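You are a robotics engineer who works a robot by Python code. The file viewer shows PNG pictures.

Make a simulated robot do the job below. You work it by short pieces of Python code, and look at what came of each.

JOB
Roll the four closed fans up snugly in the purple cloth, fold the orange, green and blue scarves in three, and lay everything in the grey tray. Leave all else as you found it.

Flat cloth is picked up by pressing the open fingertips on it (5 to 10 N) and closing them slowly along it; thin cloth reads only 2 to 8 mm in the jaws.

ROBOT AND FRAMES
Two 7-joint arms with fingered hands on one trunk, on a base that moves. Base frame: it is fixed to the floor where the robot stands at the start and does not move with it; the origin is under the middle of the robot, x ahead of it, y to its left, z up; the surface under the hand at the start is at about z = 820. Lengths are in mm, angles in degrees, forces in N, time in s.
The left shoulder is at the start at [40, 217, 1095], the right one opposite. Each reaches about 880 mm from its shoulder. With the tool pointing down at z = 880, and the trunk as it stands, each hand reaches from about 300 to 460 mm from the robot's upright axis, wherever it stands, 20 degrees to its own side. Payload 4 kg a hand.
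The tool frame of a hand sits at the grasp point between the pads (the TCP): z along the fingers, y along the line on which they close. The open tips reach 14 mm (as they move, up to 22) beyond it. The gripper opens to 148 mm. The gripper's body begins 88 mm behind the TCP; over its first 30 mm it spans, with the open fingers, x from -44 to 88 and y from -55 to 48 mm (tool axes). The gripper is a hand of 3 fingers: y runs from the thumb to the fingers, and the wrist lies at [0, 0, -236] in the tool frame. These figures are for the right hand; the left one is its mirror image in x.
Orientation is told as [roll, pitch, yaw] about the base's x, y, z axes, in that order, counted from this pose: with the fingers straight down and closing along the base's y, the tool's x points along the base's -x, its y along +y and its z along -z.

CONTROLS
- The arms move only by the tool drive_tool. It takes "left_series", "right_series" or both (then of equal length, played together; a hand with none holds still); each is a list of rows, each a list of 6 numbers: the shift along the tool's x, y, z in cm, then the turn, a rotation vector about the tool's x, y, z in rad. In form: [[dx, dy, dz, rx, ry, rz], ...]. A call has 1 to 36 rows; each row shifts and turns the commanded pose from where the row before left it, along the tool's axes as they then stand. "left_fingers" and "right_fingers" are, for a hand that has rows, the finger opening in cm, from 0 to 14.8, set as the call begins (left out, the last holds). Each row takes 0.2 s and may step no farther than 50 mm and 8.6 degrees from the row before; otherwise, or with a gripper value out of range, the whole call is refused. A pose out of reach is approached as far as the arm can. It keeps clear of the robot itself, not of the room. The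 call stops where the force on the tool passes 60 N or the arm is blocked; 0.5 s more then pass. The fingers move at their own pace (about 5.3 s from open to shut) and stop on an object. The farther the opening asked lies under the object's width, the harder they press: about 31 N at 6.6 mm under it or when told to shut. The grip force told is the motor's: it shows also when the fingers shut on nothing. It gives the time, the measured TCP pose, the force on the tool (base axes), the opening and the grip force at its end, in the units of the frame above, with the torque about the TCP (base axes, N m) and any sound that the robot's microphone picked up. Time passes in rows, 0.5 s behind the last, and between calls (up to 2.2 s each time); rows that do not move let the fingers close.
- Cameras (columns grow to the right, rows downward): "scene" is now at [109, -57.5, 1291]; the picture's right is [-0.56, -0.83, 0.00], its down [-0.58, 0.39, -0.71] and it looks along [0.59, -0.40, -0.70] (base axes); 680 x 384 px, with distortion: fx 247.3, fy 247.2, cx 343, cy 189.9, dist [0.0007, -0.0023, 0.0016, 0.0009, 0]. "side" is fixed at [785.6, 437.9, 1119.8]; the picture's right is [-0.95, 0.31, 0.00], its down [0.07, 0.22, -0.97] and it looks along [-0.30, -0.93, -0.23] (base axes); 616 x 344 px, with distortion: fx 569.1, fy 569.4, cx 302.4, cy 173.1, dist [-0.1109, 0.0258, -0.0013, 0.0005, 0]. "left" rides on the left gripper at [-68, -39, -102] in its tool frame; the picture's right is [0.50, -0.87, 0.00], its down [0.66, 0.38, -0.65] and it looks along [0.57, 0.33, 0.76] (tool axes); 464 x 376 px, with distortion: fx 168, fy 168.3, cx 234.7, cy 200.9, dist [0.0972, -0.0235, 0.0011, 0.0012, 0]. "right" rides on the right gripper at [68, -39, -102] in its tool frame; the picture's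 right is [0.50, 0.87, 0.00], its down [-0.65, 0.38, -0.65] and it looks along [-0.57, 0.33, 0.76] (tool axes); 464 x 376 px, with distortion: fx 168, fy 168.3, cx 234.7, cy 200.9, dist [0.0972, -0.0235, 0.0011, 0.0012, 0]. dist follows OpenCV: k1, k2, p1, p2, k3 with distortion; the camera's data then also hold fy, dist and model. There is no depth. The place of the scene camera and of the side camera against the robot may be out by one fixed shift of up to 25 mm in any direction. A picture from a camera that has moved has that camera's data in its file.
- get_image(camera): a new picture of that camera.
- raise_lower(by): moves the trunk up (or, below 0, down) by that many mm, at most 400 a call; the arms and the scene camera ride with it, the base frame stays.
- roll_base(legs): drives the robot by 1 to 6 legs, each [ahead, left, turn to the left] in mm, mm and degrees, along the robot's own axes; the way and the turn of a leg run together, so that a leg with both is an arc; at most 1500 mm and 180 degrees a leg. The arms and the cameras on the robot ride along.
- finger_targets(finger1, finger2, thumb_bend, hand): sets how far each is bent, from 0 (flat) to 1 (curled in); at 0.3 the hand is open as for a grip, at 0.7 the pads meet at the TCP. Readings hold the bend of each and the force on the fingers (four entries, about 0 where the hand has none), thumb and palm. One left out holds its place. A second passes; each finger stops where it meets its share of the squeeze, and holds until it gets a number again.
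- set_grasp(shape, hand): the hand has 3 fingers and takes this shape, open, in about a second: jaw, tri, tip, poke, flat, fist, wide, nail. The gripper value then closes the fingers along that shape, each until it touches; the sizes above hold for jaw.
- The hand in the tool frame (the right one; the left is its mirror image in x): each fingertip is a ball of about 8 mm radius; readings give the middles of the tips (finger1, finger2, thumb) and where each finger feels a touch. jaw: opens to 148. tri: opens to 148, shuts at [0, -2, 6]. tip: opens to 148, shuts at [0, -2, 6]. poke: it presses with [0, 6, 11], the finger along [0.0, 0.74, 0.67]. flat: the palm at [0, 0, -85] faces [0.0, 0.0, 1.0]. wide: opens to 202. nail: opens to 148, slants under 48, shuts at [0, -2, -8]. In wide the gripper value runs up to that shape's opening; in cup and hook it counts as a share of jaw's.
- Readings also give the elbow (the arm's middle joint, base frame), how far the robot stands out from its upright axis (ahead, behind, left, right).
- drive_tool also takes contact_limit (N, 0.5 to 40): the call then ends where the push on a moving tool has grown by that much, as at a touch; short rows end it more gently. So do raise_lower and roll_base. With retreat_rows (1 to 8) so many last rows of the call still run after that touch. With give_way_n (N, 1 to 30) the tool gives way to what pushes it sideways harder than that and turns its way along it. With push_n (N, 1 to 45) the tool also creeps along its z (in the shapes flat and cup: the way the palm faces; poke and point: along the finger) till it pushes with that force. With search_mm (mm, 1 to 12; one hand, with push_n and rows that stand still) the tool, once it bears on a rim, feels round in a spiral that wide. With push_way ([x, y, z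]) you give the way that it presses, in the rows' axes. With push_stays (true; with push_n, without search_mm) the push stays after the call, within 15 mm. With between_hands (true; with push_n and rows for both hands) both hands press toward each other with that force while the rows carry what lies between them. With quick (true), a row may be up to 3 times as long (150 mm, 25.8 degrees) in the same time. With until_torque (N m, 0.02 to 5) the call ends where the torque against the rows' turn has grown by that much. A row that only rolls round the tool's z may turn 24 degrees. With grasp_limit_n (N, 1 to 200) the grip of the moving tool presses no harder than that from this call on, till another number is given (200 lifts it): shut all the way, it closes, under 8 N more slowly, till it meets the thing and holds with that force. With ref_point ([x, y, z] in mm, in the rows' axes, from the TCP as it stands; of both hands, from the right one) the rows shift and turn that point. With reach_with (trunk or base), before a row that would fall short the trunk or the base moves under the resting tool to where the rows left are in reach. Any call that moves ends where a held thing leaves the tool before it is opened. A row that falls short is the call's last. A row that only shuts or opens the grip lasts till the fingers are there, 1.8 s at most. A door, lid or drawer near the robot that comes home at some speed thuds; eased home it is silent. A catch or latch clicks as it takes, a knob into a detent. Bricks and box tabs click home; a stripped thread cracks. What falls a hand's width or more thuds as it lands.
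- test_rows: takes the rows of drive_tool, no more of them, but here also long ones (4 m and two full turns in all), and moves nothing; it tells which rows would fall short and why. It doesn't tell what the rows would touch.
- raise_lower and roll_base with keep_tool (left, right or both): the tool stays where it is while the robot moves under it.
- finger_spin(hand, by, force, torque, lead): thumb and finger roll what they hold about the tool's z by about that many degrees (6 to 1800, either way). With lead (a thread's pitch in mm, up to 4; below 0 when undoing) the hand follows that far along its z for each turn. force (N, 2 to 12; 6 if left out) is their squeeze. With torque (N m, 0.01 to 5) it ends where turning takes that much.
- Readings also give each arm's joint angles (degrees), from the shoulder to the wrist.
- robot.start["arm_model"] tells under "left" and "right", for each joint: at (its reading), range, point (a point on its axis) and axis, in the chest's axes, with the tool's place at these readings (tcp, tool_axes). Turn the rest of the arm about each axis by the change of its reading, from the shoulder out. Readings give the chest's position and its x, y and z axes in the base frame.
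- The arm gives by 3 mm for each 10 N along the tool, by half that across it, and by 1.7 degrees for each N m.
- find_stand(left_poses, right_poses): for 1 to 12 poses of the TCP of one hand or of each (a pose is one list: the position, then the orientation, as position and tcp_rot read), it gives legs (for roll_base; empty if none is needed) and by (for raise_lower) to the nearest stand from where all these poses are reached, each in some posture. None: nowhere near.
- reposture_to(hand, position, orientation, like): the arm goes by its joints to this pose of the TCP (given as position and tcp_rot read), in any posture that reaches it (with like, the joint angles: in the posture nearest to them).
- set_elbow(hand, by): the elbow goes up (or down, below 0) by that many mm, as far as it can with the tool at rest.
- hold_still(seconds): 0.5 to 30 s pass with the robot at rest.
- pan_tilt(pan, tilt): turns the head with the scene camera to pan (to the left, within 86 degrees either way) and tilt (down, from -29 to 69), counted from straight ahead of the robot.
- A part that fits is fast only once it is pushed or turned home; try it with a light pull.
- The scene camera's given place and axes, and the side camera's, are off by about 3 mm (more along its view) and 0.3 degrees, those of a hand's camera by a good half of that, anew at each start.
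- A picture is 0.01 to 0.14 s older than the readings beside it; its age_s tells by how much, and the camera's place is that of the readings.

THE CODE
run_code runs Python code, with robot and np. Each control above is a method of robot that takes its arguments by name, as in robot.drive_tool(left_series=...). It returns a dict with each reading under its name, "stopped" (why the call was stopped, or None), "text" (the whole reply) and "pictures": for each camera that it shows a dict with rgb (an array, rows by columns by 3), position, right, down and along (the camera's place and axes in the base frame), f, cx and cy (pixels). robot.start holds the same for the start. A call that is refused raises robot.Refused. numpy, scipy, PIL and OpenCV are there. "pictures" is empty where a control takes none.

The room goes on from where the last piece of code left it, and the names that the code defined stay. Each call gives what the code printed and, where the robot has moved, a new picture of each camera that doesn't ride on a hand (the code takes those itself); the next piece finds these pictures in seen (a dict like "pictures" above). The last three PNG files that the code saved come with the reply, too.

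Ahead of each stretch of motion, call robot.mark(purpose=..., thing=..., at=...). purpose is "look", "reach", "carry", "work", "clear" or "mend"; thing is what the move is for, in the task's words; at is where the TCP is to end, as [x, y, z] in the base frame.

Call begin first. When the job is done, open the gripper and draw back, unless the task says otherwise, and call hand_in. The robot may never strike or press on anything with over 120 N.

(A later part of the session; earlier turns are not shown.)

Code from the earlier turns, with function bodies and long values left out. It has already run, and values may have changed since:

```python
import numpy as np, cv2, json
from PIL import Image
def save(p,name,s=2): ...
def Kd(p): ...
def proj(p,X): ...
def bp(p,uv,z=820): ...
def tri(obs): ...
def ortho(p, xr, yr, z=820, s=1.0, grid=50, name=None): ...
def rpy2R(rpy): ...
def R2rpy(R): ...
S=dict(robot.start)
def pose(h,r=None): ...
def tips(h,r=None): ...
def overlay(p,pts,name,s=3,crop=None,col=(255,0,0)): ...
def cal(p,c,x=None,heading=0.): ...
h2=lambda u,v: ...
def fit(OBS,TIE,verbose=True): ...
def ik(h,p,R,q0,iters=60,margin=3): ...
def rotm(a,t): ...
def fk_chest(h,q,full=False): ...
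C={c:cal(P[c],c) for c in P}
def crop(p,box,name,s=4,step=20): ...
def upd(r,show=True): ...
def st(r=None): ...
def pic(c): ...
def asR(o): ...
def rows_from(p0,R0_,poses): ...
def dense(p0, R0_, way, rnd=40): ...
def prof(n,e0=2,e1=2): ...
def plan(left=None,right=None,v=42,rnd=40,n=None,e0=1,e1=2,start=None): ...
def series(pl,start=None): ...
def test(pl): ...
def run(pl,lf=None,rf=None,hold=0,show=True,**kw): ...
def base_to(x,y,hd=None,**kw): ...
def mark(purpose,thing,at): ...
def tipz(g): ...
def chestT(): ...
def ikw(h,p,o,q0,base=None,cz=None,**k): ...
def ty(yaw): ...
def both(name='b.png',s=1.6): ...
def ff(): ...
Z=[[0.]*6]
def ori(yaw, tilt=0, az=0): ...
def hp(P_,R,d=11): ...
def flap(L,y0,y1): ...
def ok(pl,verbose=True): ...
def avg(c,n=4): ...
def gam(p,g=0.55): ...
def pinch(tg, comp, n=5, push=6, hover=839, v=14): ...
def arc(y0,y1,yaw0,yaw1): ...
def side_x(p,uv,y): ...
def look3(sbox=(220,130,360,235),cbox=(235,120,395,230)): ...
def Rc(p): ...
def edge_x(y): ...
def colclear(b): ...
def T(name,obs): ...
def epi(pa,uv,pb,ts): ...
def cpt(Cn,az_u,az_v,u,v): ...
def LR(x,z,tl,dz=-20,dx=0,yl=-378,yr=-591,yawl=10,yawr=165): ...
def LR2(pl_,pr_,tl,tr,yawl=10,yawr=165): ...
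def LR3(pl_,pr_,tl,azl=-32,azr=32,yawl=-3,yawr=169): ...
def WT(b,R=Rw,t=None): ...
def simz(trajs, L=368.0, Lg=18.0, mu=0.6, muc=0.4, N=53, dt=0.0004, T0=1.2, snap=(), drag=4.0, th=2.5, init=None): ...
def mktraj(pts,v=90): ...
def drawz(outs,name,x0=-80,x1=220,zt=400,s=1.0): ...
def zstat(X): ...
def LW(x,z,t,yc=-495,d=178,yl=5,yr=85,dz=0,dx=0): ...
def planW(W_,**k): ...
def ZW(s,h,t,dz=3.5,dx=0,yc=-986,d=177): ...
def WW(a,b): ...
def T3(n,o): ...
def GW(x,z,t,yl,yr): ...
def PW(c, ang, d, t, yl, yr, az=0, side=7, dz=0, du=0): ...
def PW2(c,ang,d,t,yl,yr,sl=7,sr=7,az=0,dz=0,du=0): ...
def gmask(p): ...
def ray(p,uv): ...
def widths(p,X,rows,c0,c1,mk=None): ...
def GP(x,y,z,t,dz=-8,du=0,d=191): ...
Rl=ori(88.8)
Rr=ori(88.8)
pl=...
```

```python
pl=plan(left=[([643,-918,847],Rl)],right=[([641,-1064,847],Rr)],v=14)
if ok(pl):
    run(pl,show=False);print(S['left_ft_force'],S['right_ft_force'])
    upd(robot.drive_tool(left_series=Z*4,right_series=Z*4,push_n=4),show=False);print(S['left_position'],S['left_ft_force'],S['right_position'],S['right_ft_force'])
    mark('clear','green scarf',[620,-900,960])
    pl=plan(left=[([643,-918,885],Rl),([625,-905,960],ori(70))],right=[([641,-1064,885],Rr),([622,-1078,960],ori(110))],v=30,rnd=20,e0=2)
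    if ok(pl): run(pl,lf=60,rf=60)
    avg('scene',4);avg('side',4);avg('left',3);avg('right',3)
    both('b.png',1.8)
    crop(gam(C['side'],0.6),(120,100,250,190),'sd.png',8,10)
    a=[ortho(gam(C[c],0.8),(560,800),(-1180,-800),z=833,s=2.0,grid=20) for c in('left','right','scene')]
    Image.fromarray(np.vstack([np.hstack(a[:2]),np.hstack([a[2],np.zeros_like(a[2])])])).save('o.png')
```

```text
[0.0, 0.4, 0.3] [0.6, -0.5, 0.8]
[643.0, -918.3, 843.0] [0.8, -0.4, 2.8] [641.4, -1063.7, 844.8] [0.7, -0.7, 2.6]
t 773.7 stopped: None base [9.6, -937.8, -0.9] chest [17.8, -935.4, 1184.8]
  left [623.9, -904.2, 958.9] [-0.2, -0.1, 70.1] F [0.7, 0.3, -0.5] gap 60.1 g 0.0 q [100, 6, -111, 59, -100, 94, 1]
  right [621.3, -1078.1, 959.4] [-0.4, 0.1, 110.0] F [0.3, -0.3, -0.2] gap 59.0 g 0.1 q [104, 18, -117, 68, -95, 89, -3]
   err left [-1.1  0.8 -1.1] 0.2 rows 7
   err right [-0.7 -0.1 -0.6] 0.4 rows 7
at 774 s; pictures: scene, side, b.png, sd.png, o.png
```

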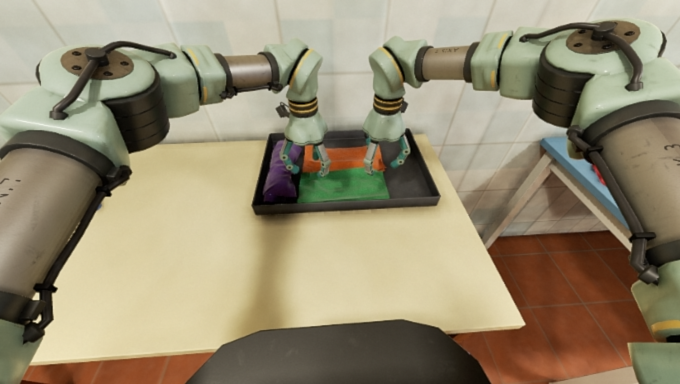

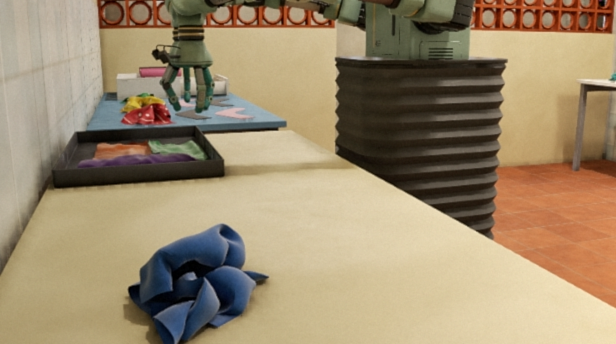

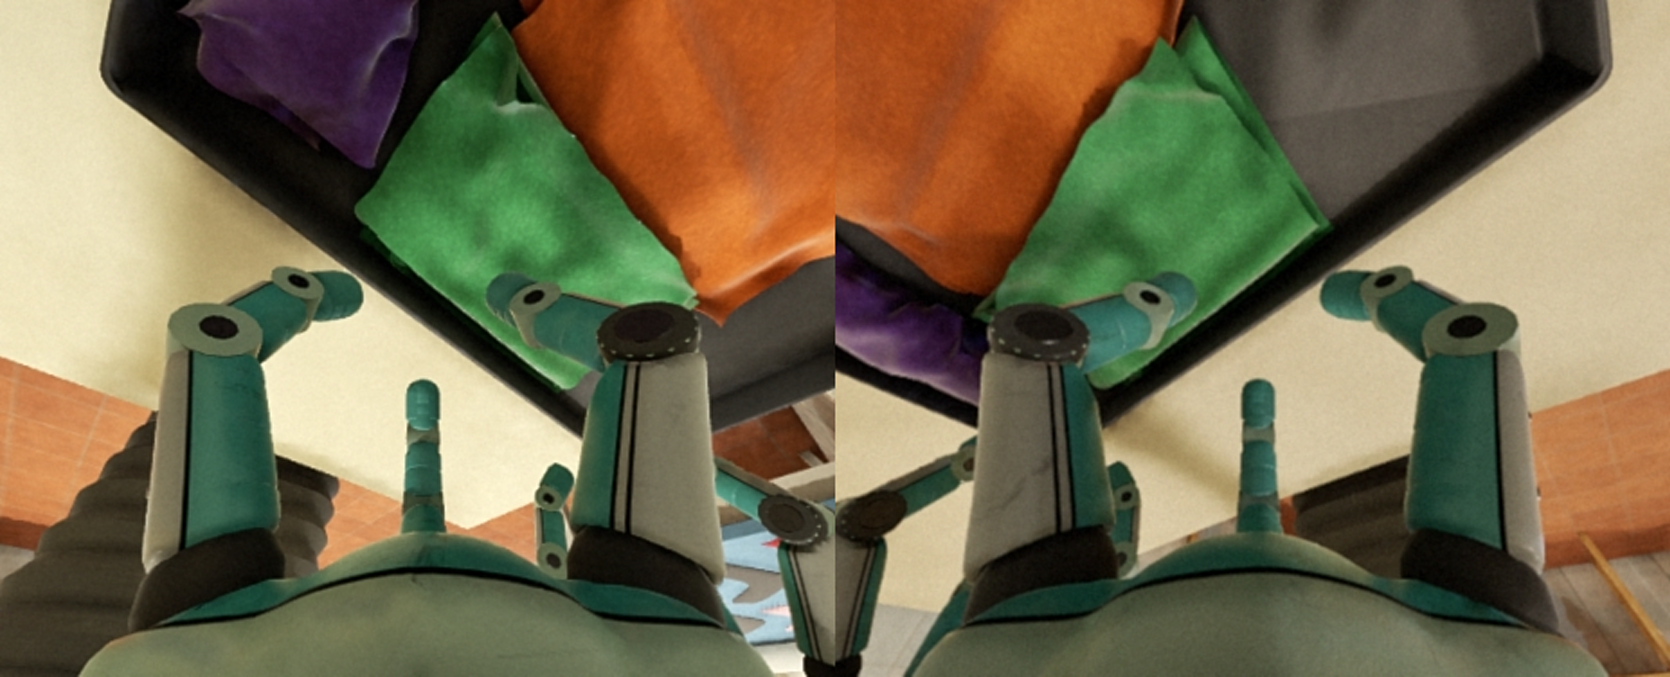

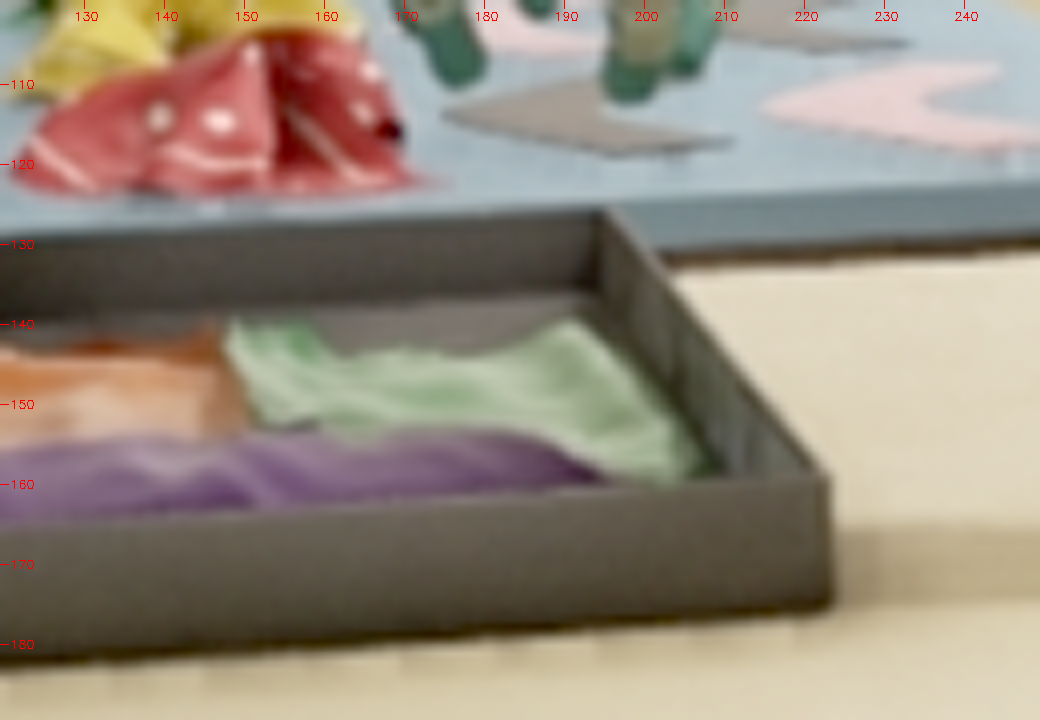

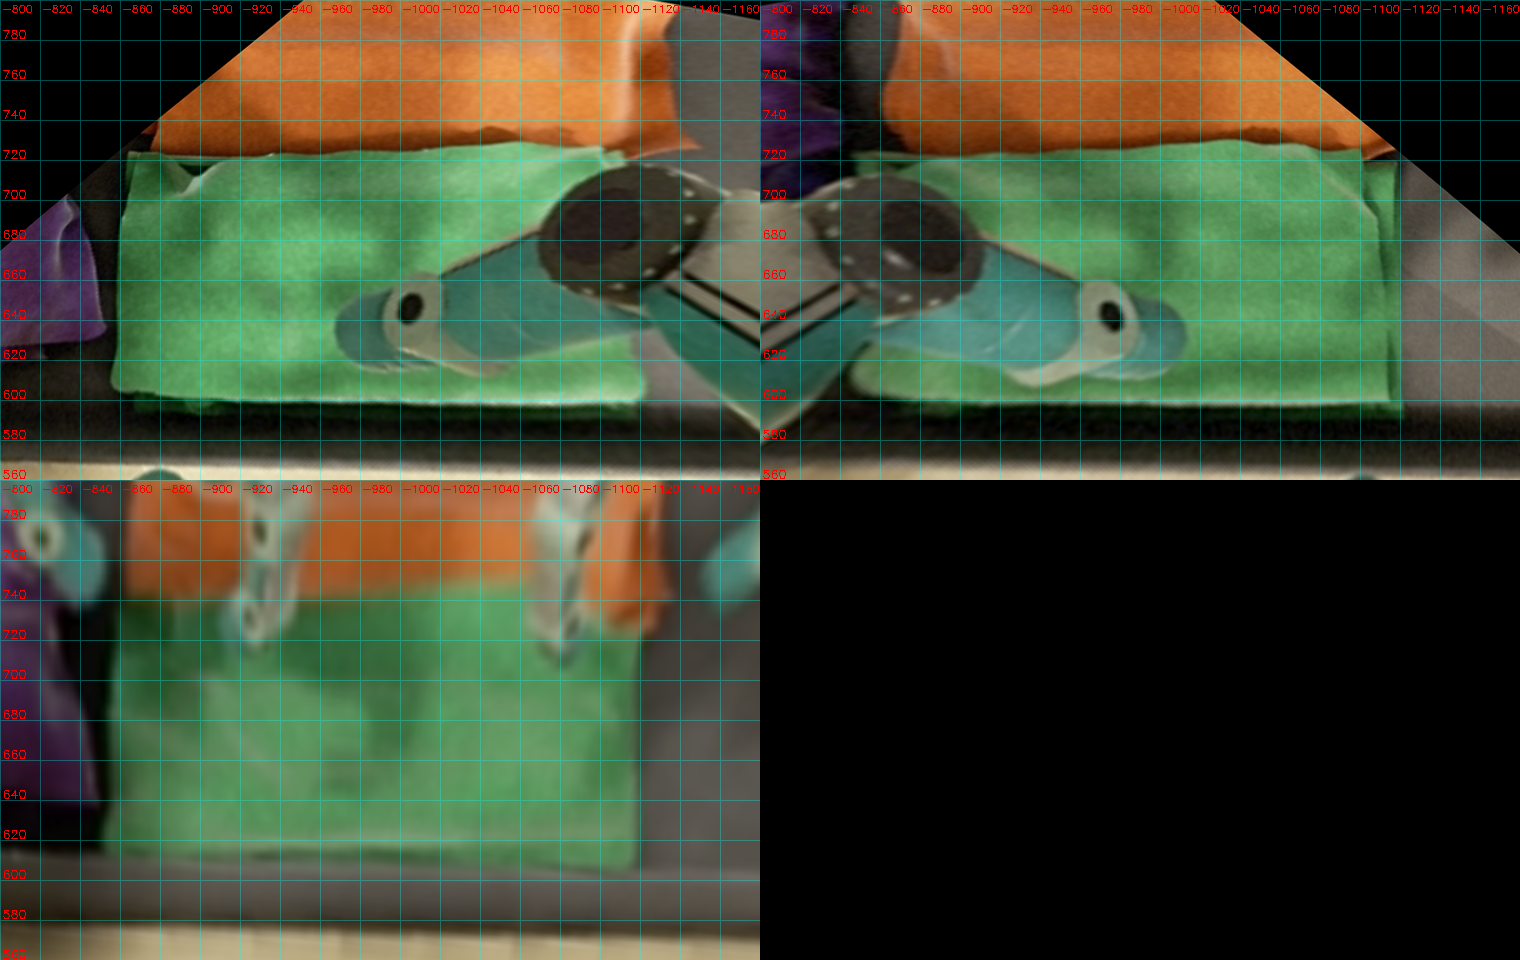

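```python
AM=robot.start['arm_model'];print({h:[ (j['range']) for j in AM[h]['joints']] if 'joints' in AM[h] else list(AM[h].keys()) for h in('left','right')})
avg('right',4)
ortho(gam(C['right'],0.5),(560,960),(-1300,-1060),z=826,s=2.5,grid=20,name='o.png')
```

```text
{'left': ['at', 'range', 'point', 'axis', 'slides', 'tcp', 'tool_axes'], 'right': ['at', 'range', 'point', 'axis', 'slides', 'tcp', 'tool_axes']}
at 774 s; pictures: o.png
```

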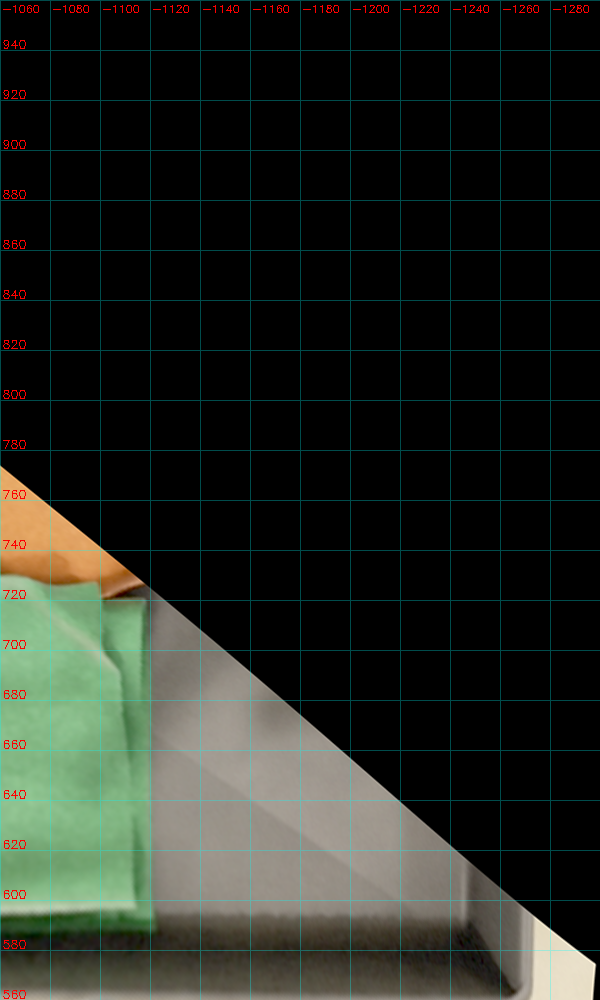

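```python
print(AM['left']['range'],AM['right']['range'])
qL0=np.array(S['left_joint angles']);qR0=np.array(S['right_joint angles'])
def need(h,base,pts,yaw,ty_,leans=(0,10,20,25,30,35,40,45,50,55)):
    out=[]
    for (x,y,z) in pts:
        res=None
        for tx in leans:
            R=ori(0,tx,0)@ori(0).T@ori(yaw,ty_,-90)
            p,_=hp([x,y,z],R,13)
            q0=(qL0 if h=='left' else qR0).copy();q0[6]=-40
            q,e=ikw(h,p,R,q0,base,1185,margin=5)
            if e<3e-3 and q[3]>25: res=tx;break
        out.append(res)
    return out
for mode,ys,yl,yr,ty_ in (('away',(-1120,-1292,-1115,-1222),-76,74,15),('toward',(-1245,-1075,-1250,-1143),-106,104,0)):
    for base in ([20,-1180,0],[10,-1100,-15],[10,-1200,-15],[3,-1050,-30],[3,-1150,-30],[3,-1250,-30],[3,-1000,-45],[3,-1120,-45]):
        L_=[(828,y,z) for y,z in zip(ys,(1200,1092,957,842))];R_=[(633,y,z) for y,z in zip(ys,(1200,1092,957,842))]
        print(mode,base,round(colclear(np.array(base,float))),need('left',base,L_,yl,ty_),need('right',base,R_,yr,ty_))
```

```text
[[-66.0, 170.0], [-23.0, 147.0], [-147.0, 147.0], [2.0, 144.0], [-164.0, 164.0], [-164.0, 164.0], [-172.0, 172.0]] [[-66.0, 170.0], [-23.0, 147.0], [-147.0, 147.0], [2.0, 144.0], [-164.0, 164.0], [-164.0, 164.0], [-172.0, 172.0]]
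away [20, -1180, 0] 18 [45, 55, 35, 55] [25, 0, 20, 0]
away [10, -1100, -15] 16 [40, 50, 25, 45] [35, 10, 25, 10]
away [10, -1200, -15] 14 [35, 35, 25, 30] [None, 20, None, 30]
away [3, -1050, -30] 15 [30, 40, 20, 30] [None, 20, None, 30]
away [3, -1150, -30] 14 [25, 30, 20, 20] [None, 35, None, None]
away [3, -1250, -30] 12 [30, 20, 20, 20] [None, None, None, None]
away [3, -1000, -45] 16 [20, 35, 10, 20] [None, 40, None, None]
away [3, -1120, -45] 14 [20, 20, 10, 10] [None, None, None, None]
toward [20, -1180, 0] 18 [None, 45, 55, 50] [10, 10, 0, 0]
toward [10, -1100, -15] 16 [None, 40, 55, 40] [20, 25, 10, 10]
toward [10, -1200, -15] 14 [45, 40, 35, 30] [20, None, 10, 30]
toward [3, -1050, -30] 15 [50, 30, 45, 30] [30, 45, 20, 30]
toward [3, -1150, -30] 14 [40, 30, 30, 25] [35, None, 25, None]
toward [3, -1250, -30] 12 [40, 35, 25, 25] [None, None, None, None]
toward [3, -1000, -45] 16 [45, 25, 35, 20] [45, None, 35, None]
toward [3, -1120, -45] 14 [35, 30, 20, 20] [None, None, None, None]
at 774 s; pictures: none, as the robot has not moved
```

```python
mark('reach','blue scarf',[630,-330,959])
base_to(18,-215,0)
upd(robot.pan_tilt(pan=4,tilt=46),show=False)
avg('scene',8);avg('side',8);avg('left',4);avg('right',4)
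both('b.png',1.8)
crop(gam(C['side'],0.55),(115,210,285,344),'sd.png',8,10)
crop(gam(C['scene'],0.6),(260,120,420,230),'sc.png',8,10)
```

```text
t 777.8 stopped: None base [14.3, -222.0, 0.5] chest [21.8, -222.4, 1184.8]
  left [627.2, -174.9, 959.2] [-0.2, -0.2, 71.6] F [0.4, 0.4, 0.0] gap 60.1 g 0.0 q [100, 6, -111, 58, -100, 94, 1]
  right [628.8, -348.6, 959.1] [-0.4, 0.1, 111.5] F [0.4, -0.3, 0.0] gap 59.0 g 0.2 q [104, 18, -117, 68, -95, 89, -3]
at 779 s; pictures: scene, side, b.png, sd.png, sc.png
```

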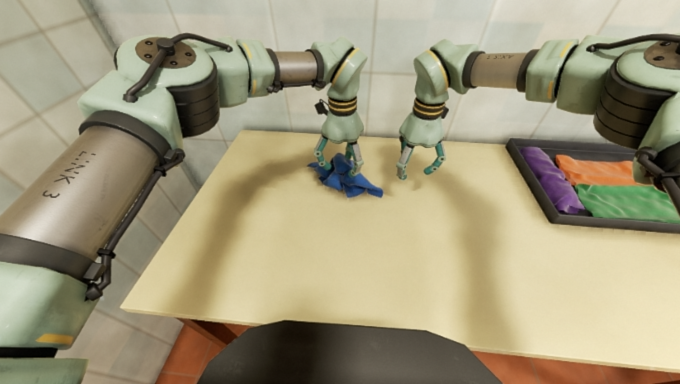

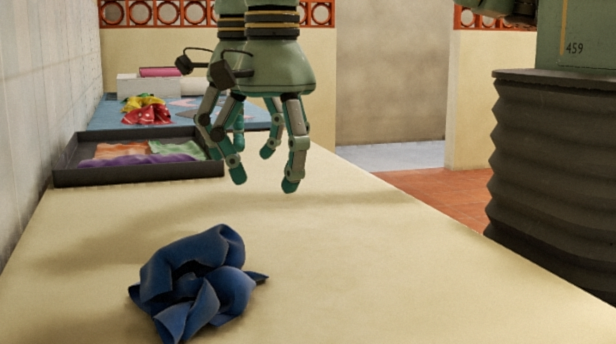

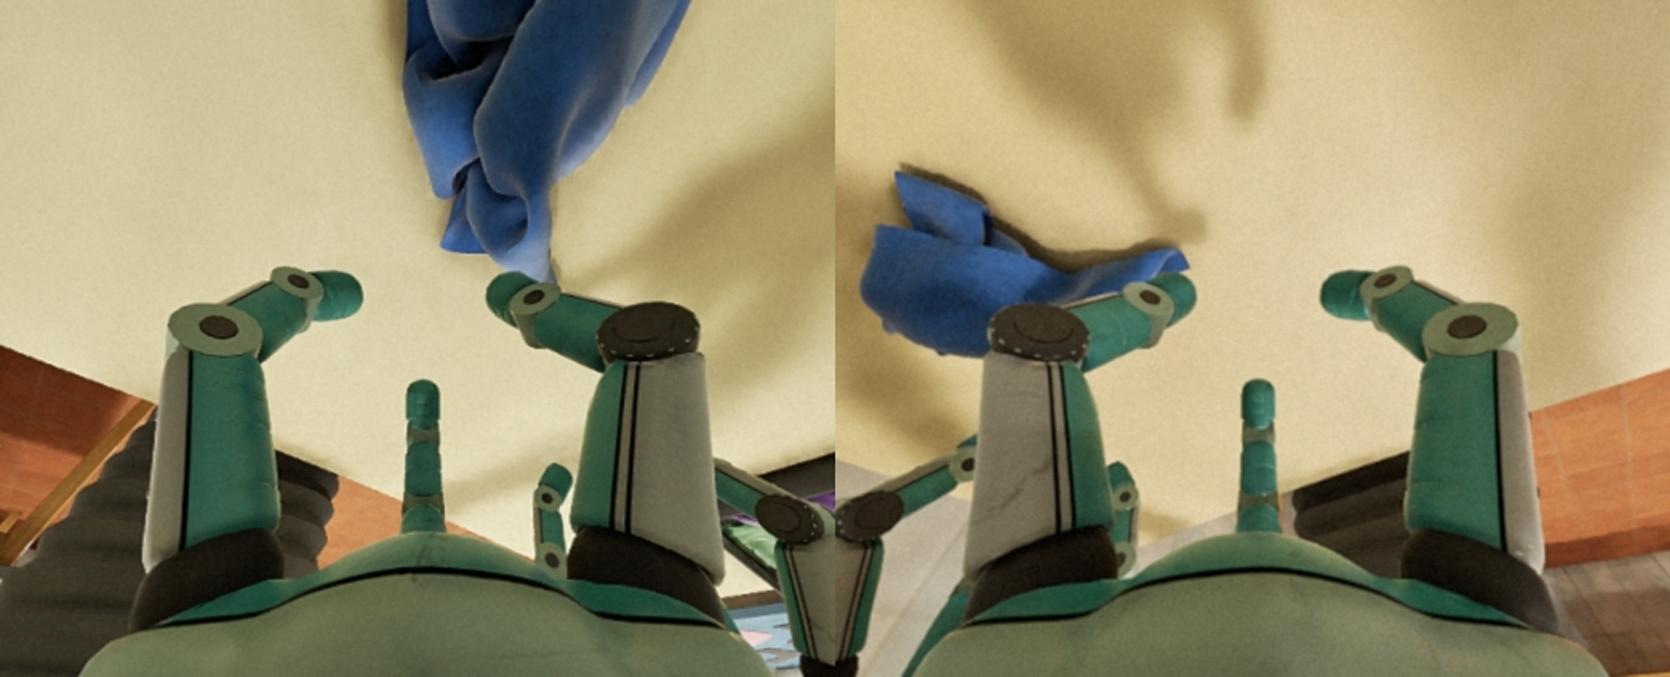

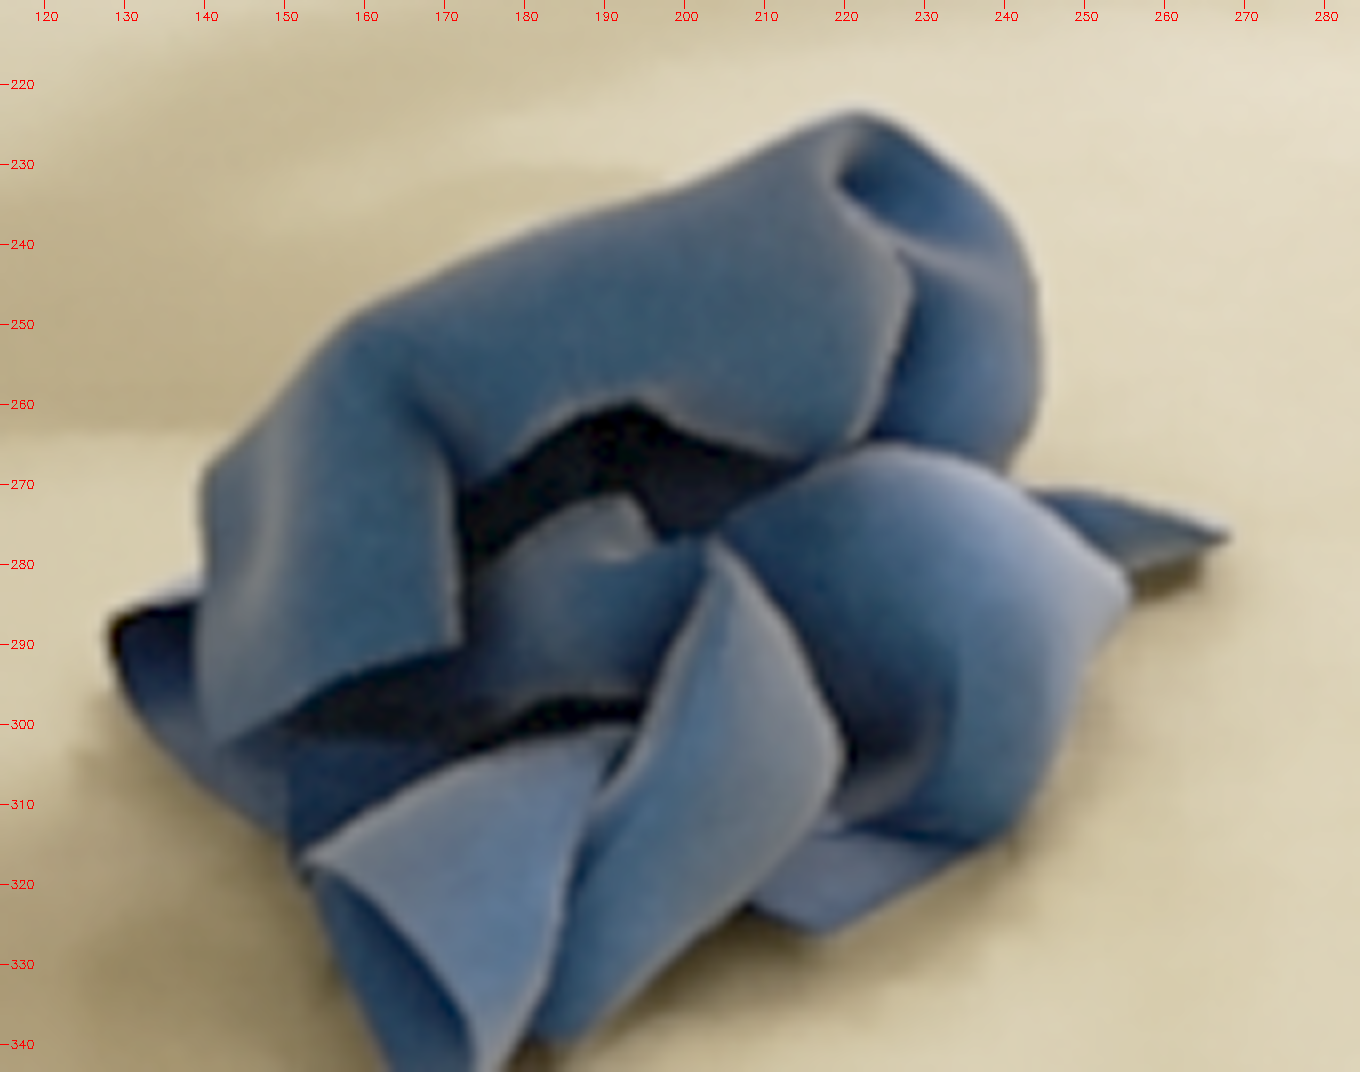

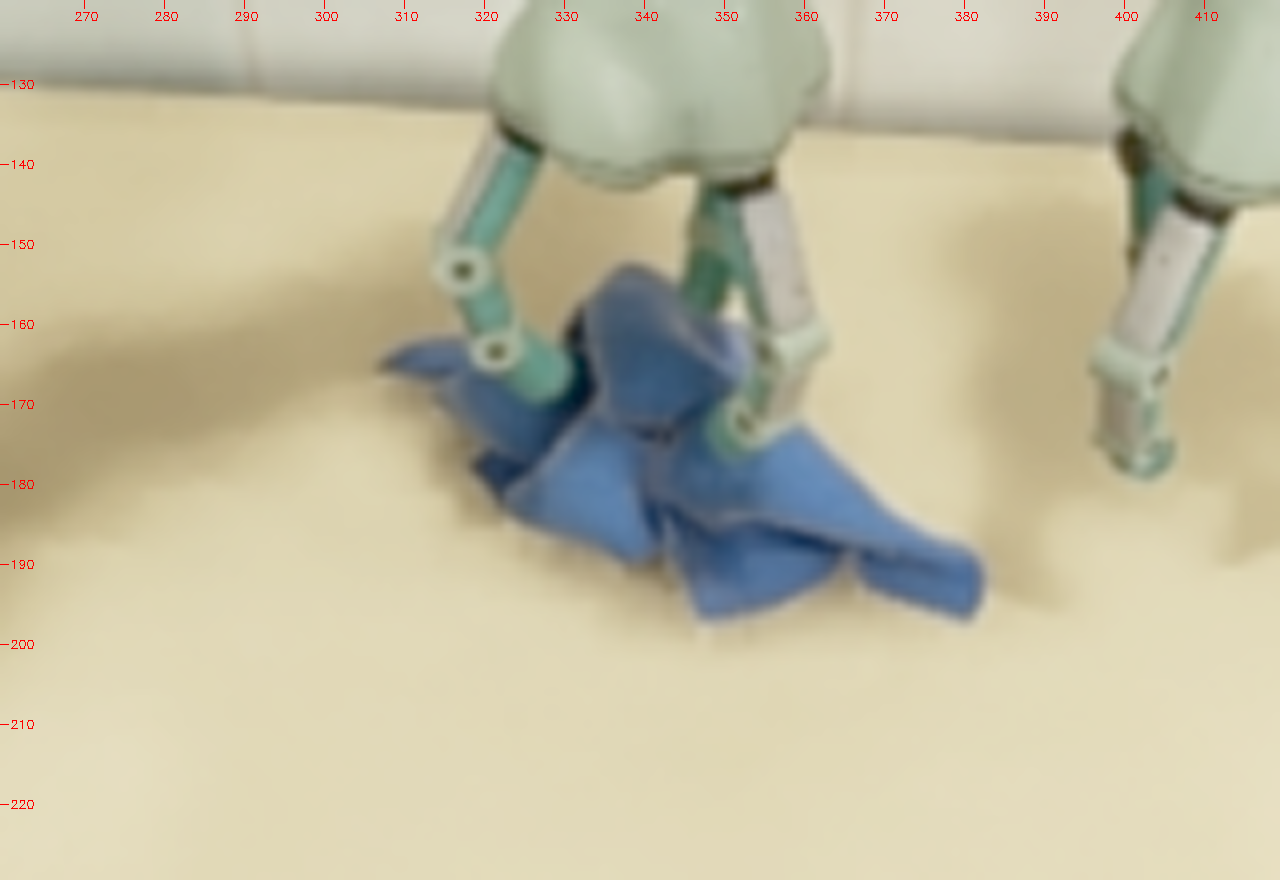

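```python
avg('left',8);avg('right',8)
crop(gam(C['left'],0.5),(210,0,400,180),'b.png',6,10)
crop(gam(C['right'],0.5),(0,80,215,210),'sc.png',7,10)
a=[ortho(gam(C[c],0.55),(600,880),(-320,-10),z=830,s=2.4,grid=20) for c in('left','right')]
Image.fromarray(np.hstack(a)).save('o.png')
```

```text
at 779 s; pictures: b.png, sc.png, o.png
```

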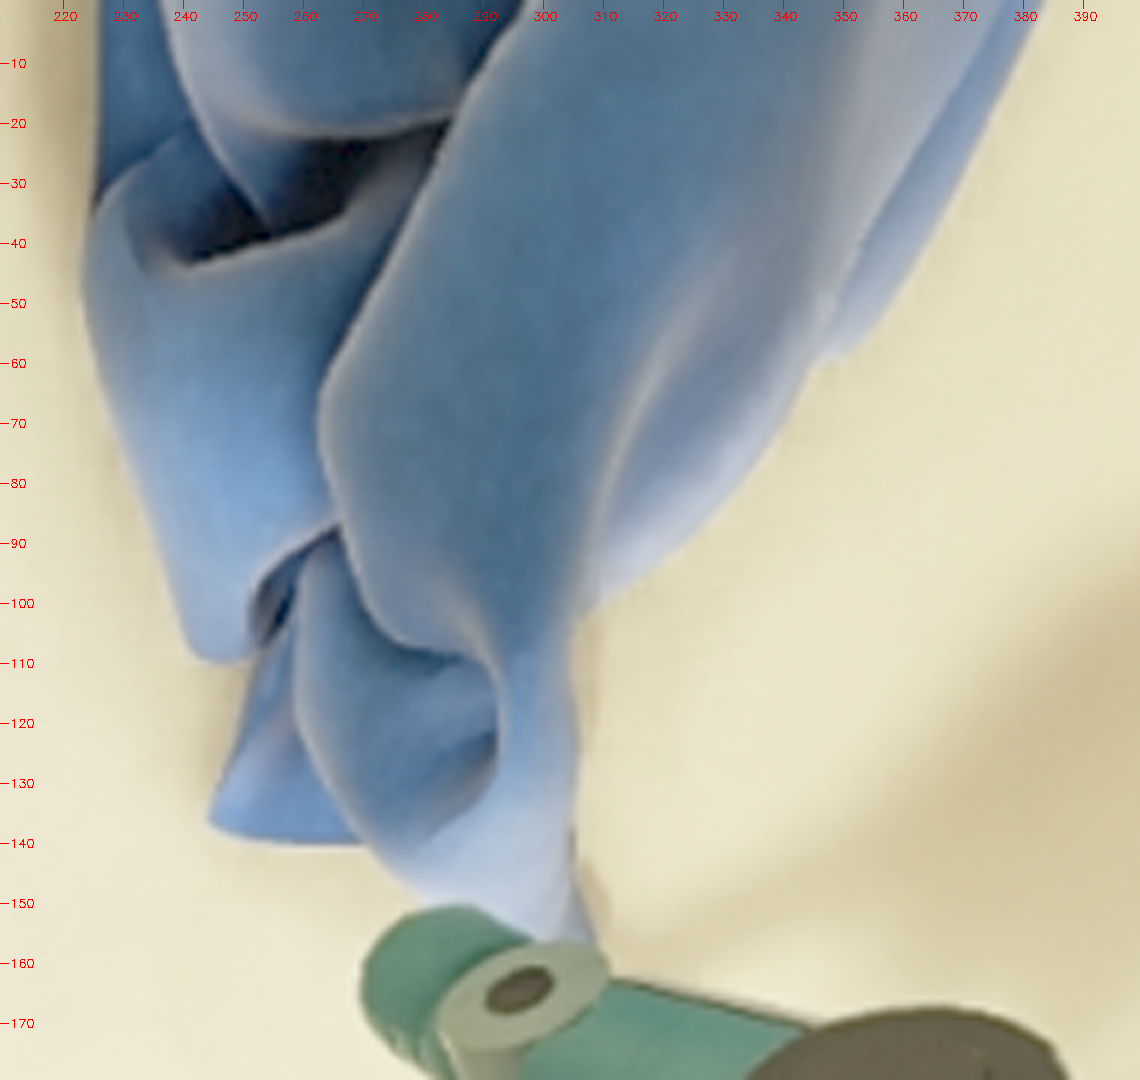

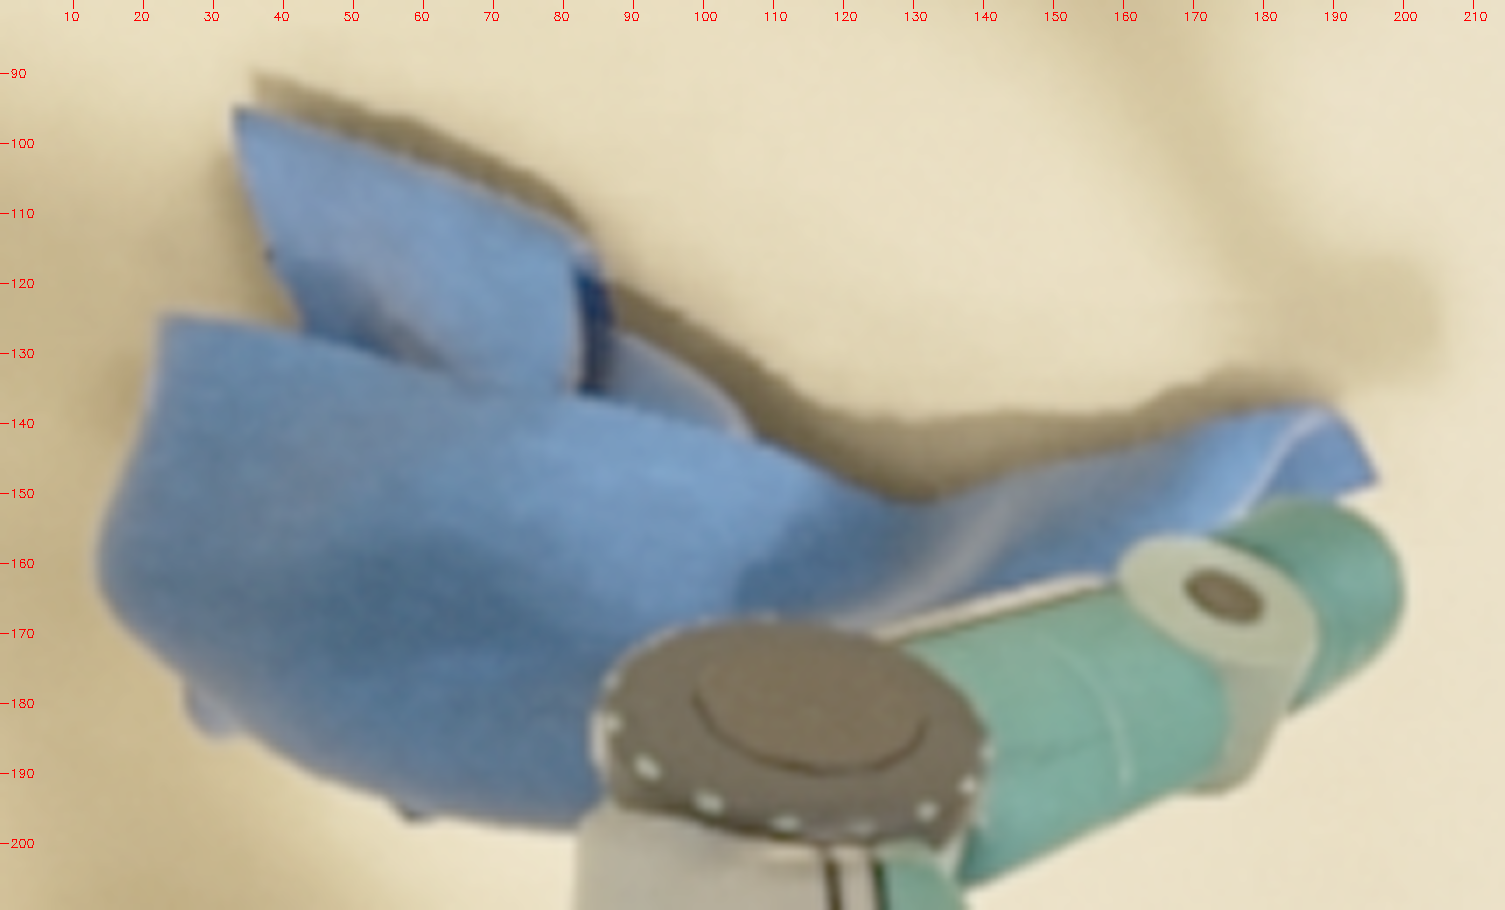

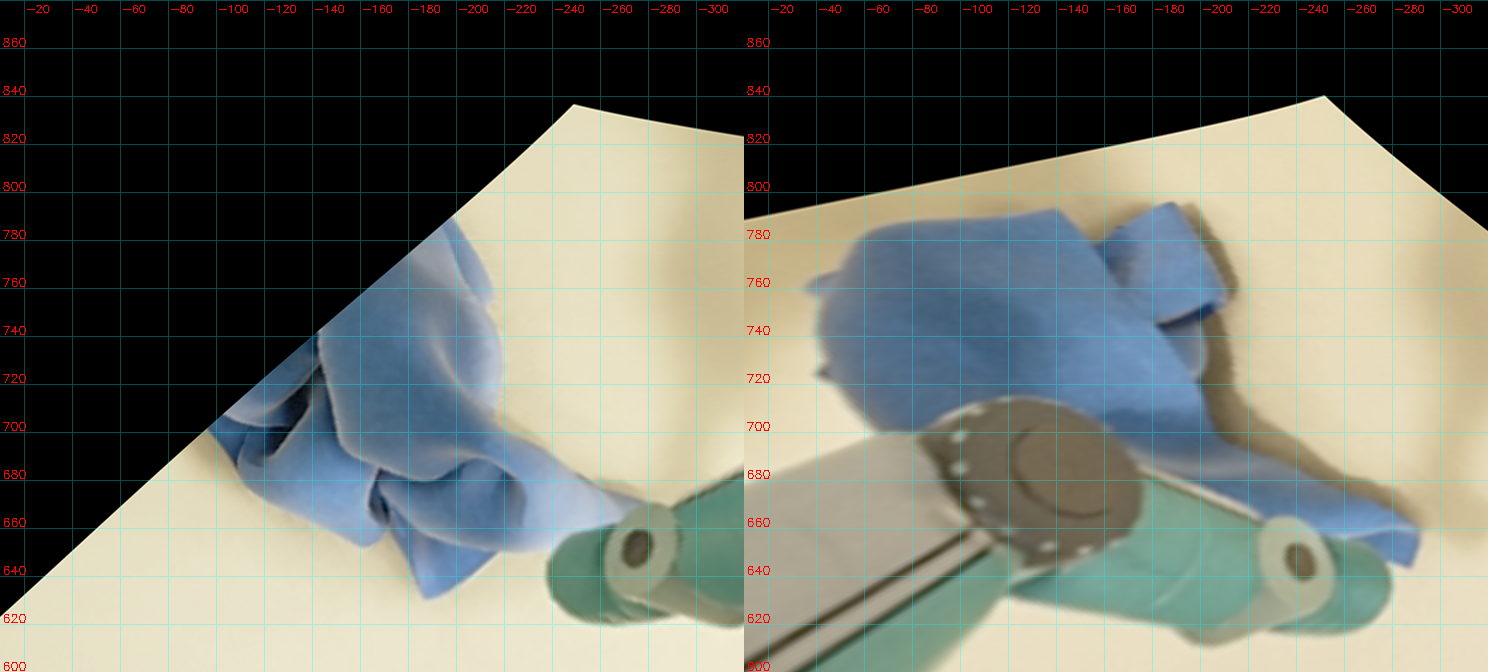

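```python
mark('reach','blue scarf, corner',[655,-276,880])
pl=plan(right=[([648,-285,885],ori(100))],left=[([560,-60,975],ori(45))],v=30)
if ok(pl):
    run(pl,rf=38,lf=38)
    avg('right',6);avg('side',4);avg('scene',6)
    crop(gam(C['right'],0.55),(60,40,340,260),'b.png',5,20)
    ortho(gam(C['right'],0.55),(600,740),(-340,-180),z=826,s=6,grid=20,name='o.png')
    crop(gam(C['scene'],0.6),(280,130,420,230),'sc.png',8,10)
```

```text
t 781.8 stopped: None base [14.3, -221.8, 0.5] chest [21.7, -219.5, 1184.8]
  left [560.6, -60.6, 975.0] [-0.2, 0.1, 45.1] F [0.0, 0.4, 0.0] gap 38.0 g 0.0 q [107, 28, -113, 89, -101, 91, -16]
  right [648.2, -285.8, 884.3] [-0.1, 0.1, 100.1] F [0.2, -0.7, -0.1] gap 38.3 g 0.1 q [94, 6, -116, 52, -96, 86, 7]
   err left [ 0.6 -0.6  0. ] 0.2 rows 7
   err right [ 0.2 -0.8 -0.7] 0.2 rows 7
at 782 s; pictures: scene, side, b.png, o.png, sc.png
```

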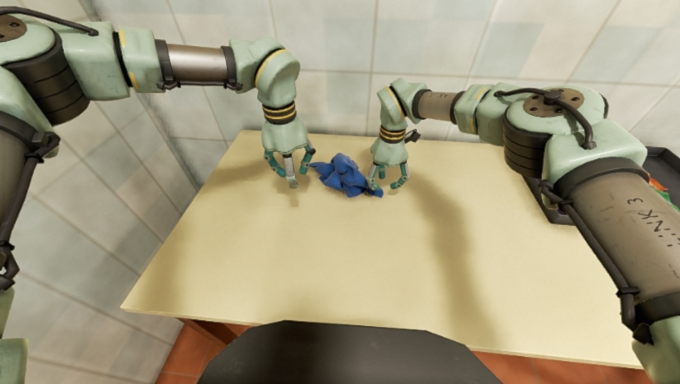

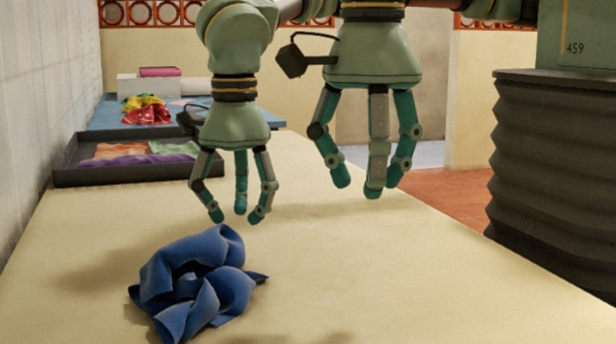

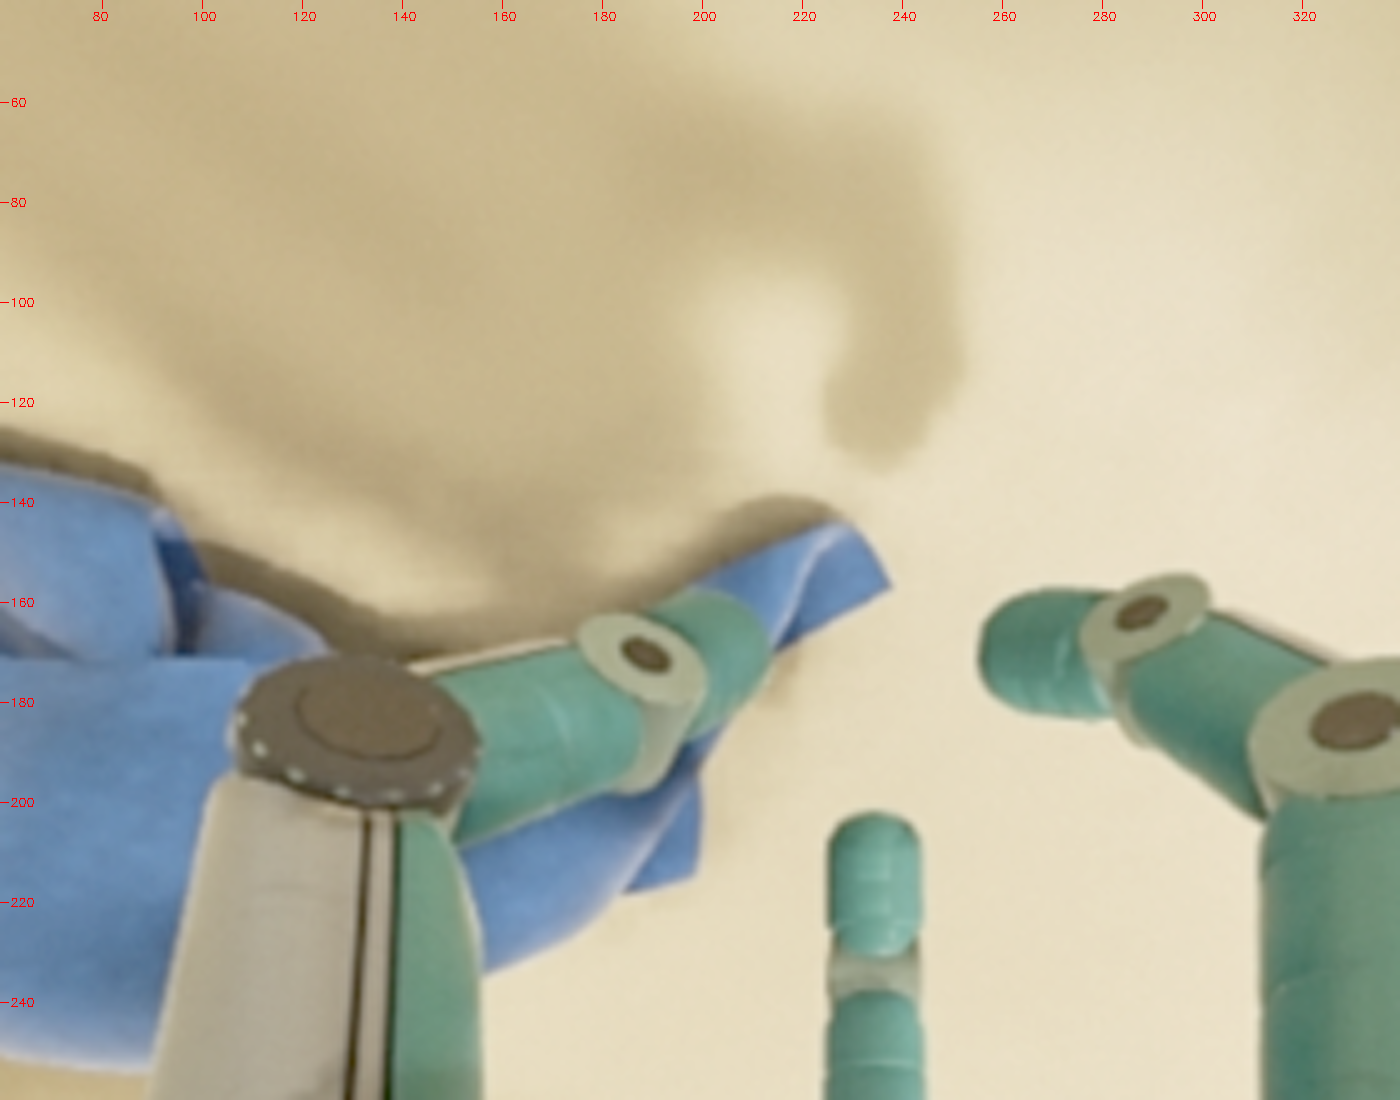

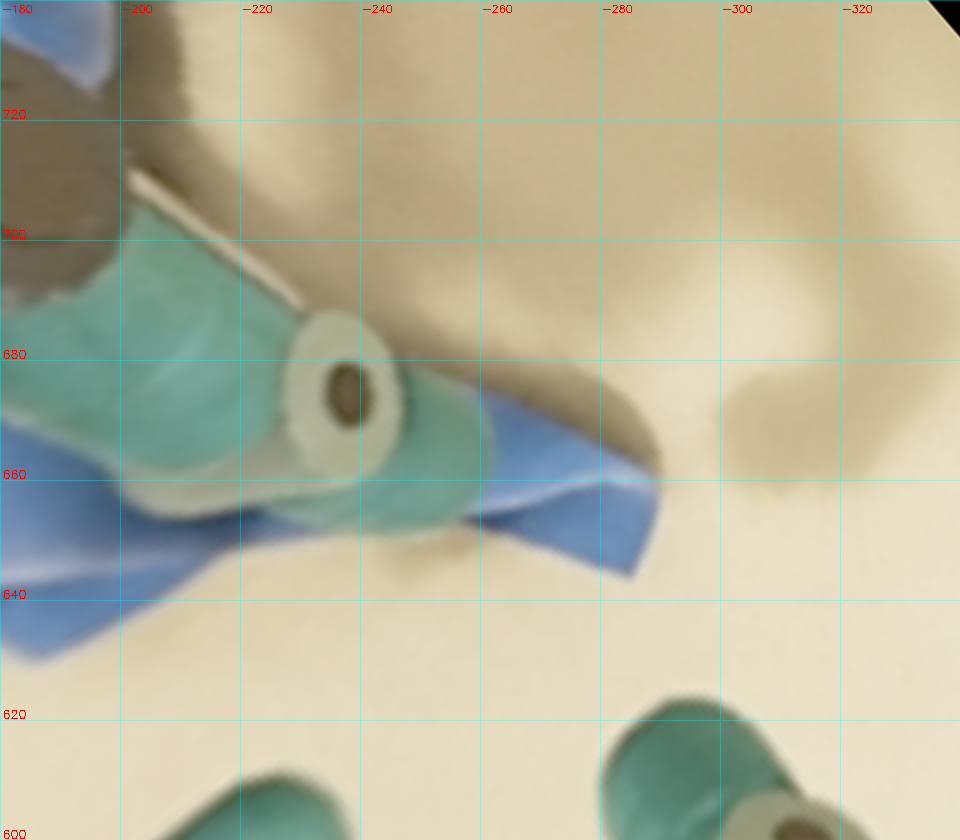

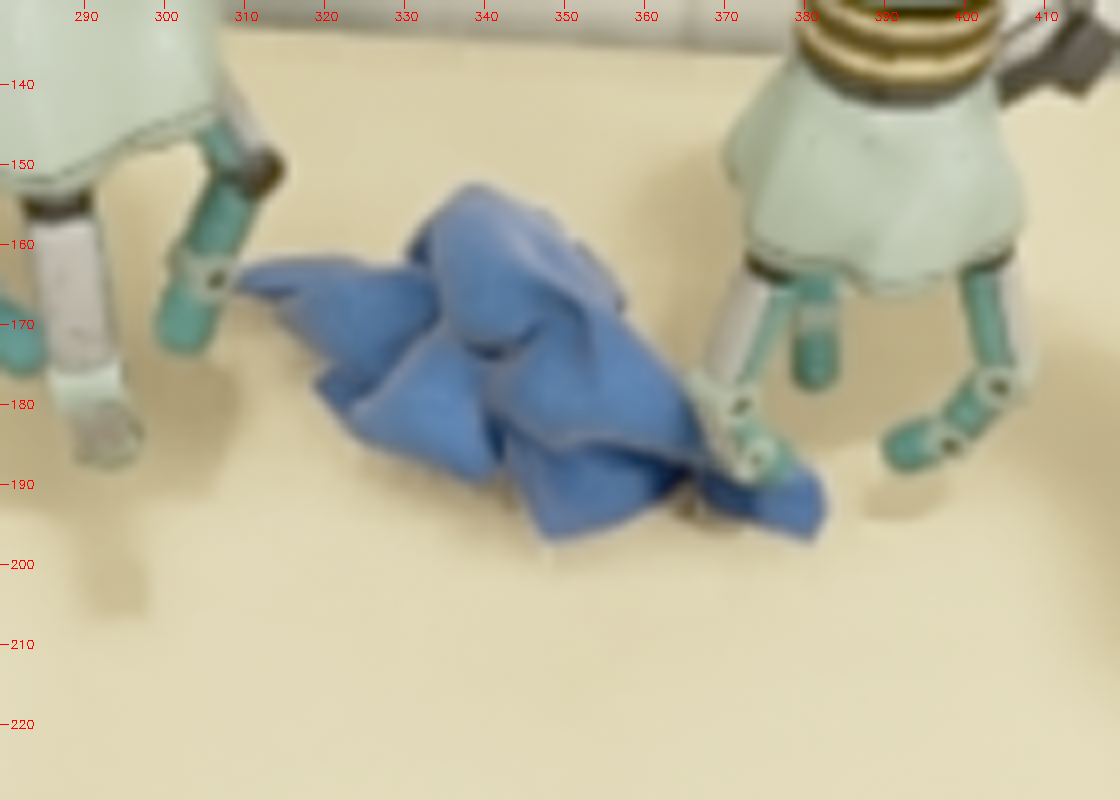

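```python
cr=np.array([659.,-272.]);Rr=ori(100)
mark('reach','blue scarf, corner',[*cr,837])
pl=plan(right=[([*cr,866],Rr),([*cr,839],Rr)],v=22,rnd=8,e1=2)
if ok(pl):
    run(pl,show=False);print(tips('right').round(1))
    upd(robot.drive_tool(right_series=Z*3,push_n=5),show=False);print(S['right_position'],S['right_ft_force'],S['right_finger_gap'])
    upd(robot.drive_tool(right_series=Z*8,right_fingers=0,push_n=5,grasp_limit_n=30))
    print(S['right_fingertips'])
    avg('right',3);crop(gam(C['right'],0.55),(60,40,340,260),'b.png',4,20)
```

```text
[[ 650.1 -296.9  833. ]
 [ 642.1 -250.9  832.5]
 [ 685.3 -266.5  833.3]]
[659.1, -271.6, 835.9] [0.1, -0.1, 3.9] 38.5
t 787.9 stopped: None base [14.3, -221.9, 0.5] chest [20.9, -219.1, 1184.9]
  left [560.5, -60.3, 974.6] [-0.2, 0.1, 45.1] F [0.2, 0.4, -0.5] gap 38.0 g 0.1 q [107, 28, -113, 89, -101, 91, -16]
  right [659.1, -271.3, 838.2] [-0.1, 0.0, 100.0] F [0.0, -0.4, 5.4] gap 0.0 g 30.0 q [87, 0, -116, 39, -95, 85, 2]
[[3.4, 7.7, 7.0], [-7.2, 5.5, 7.0], [0.3, -7.7, 6.6]]
at 788 s; pictures: scene, side, b.png
```

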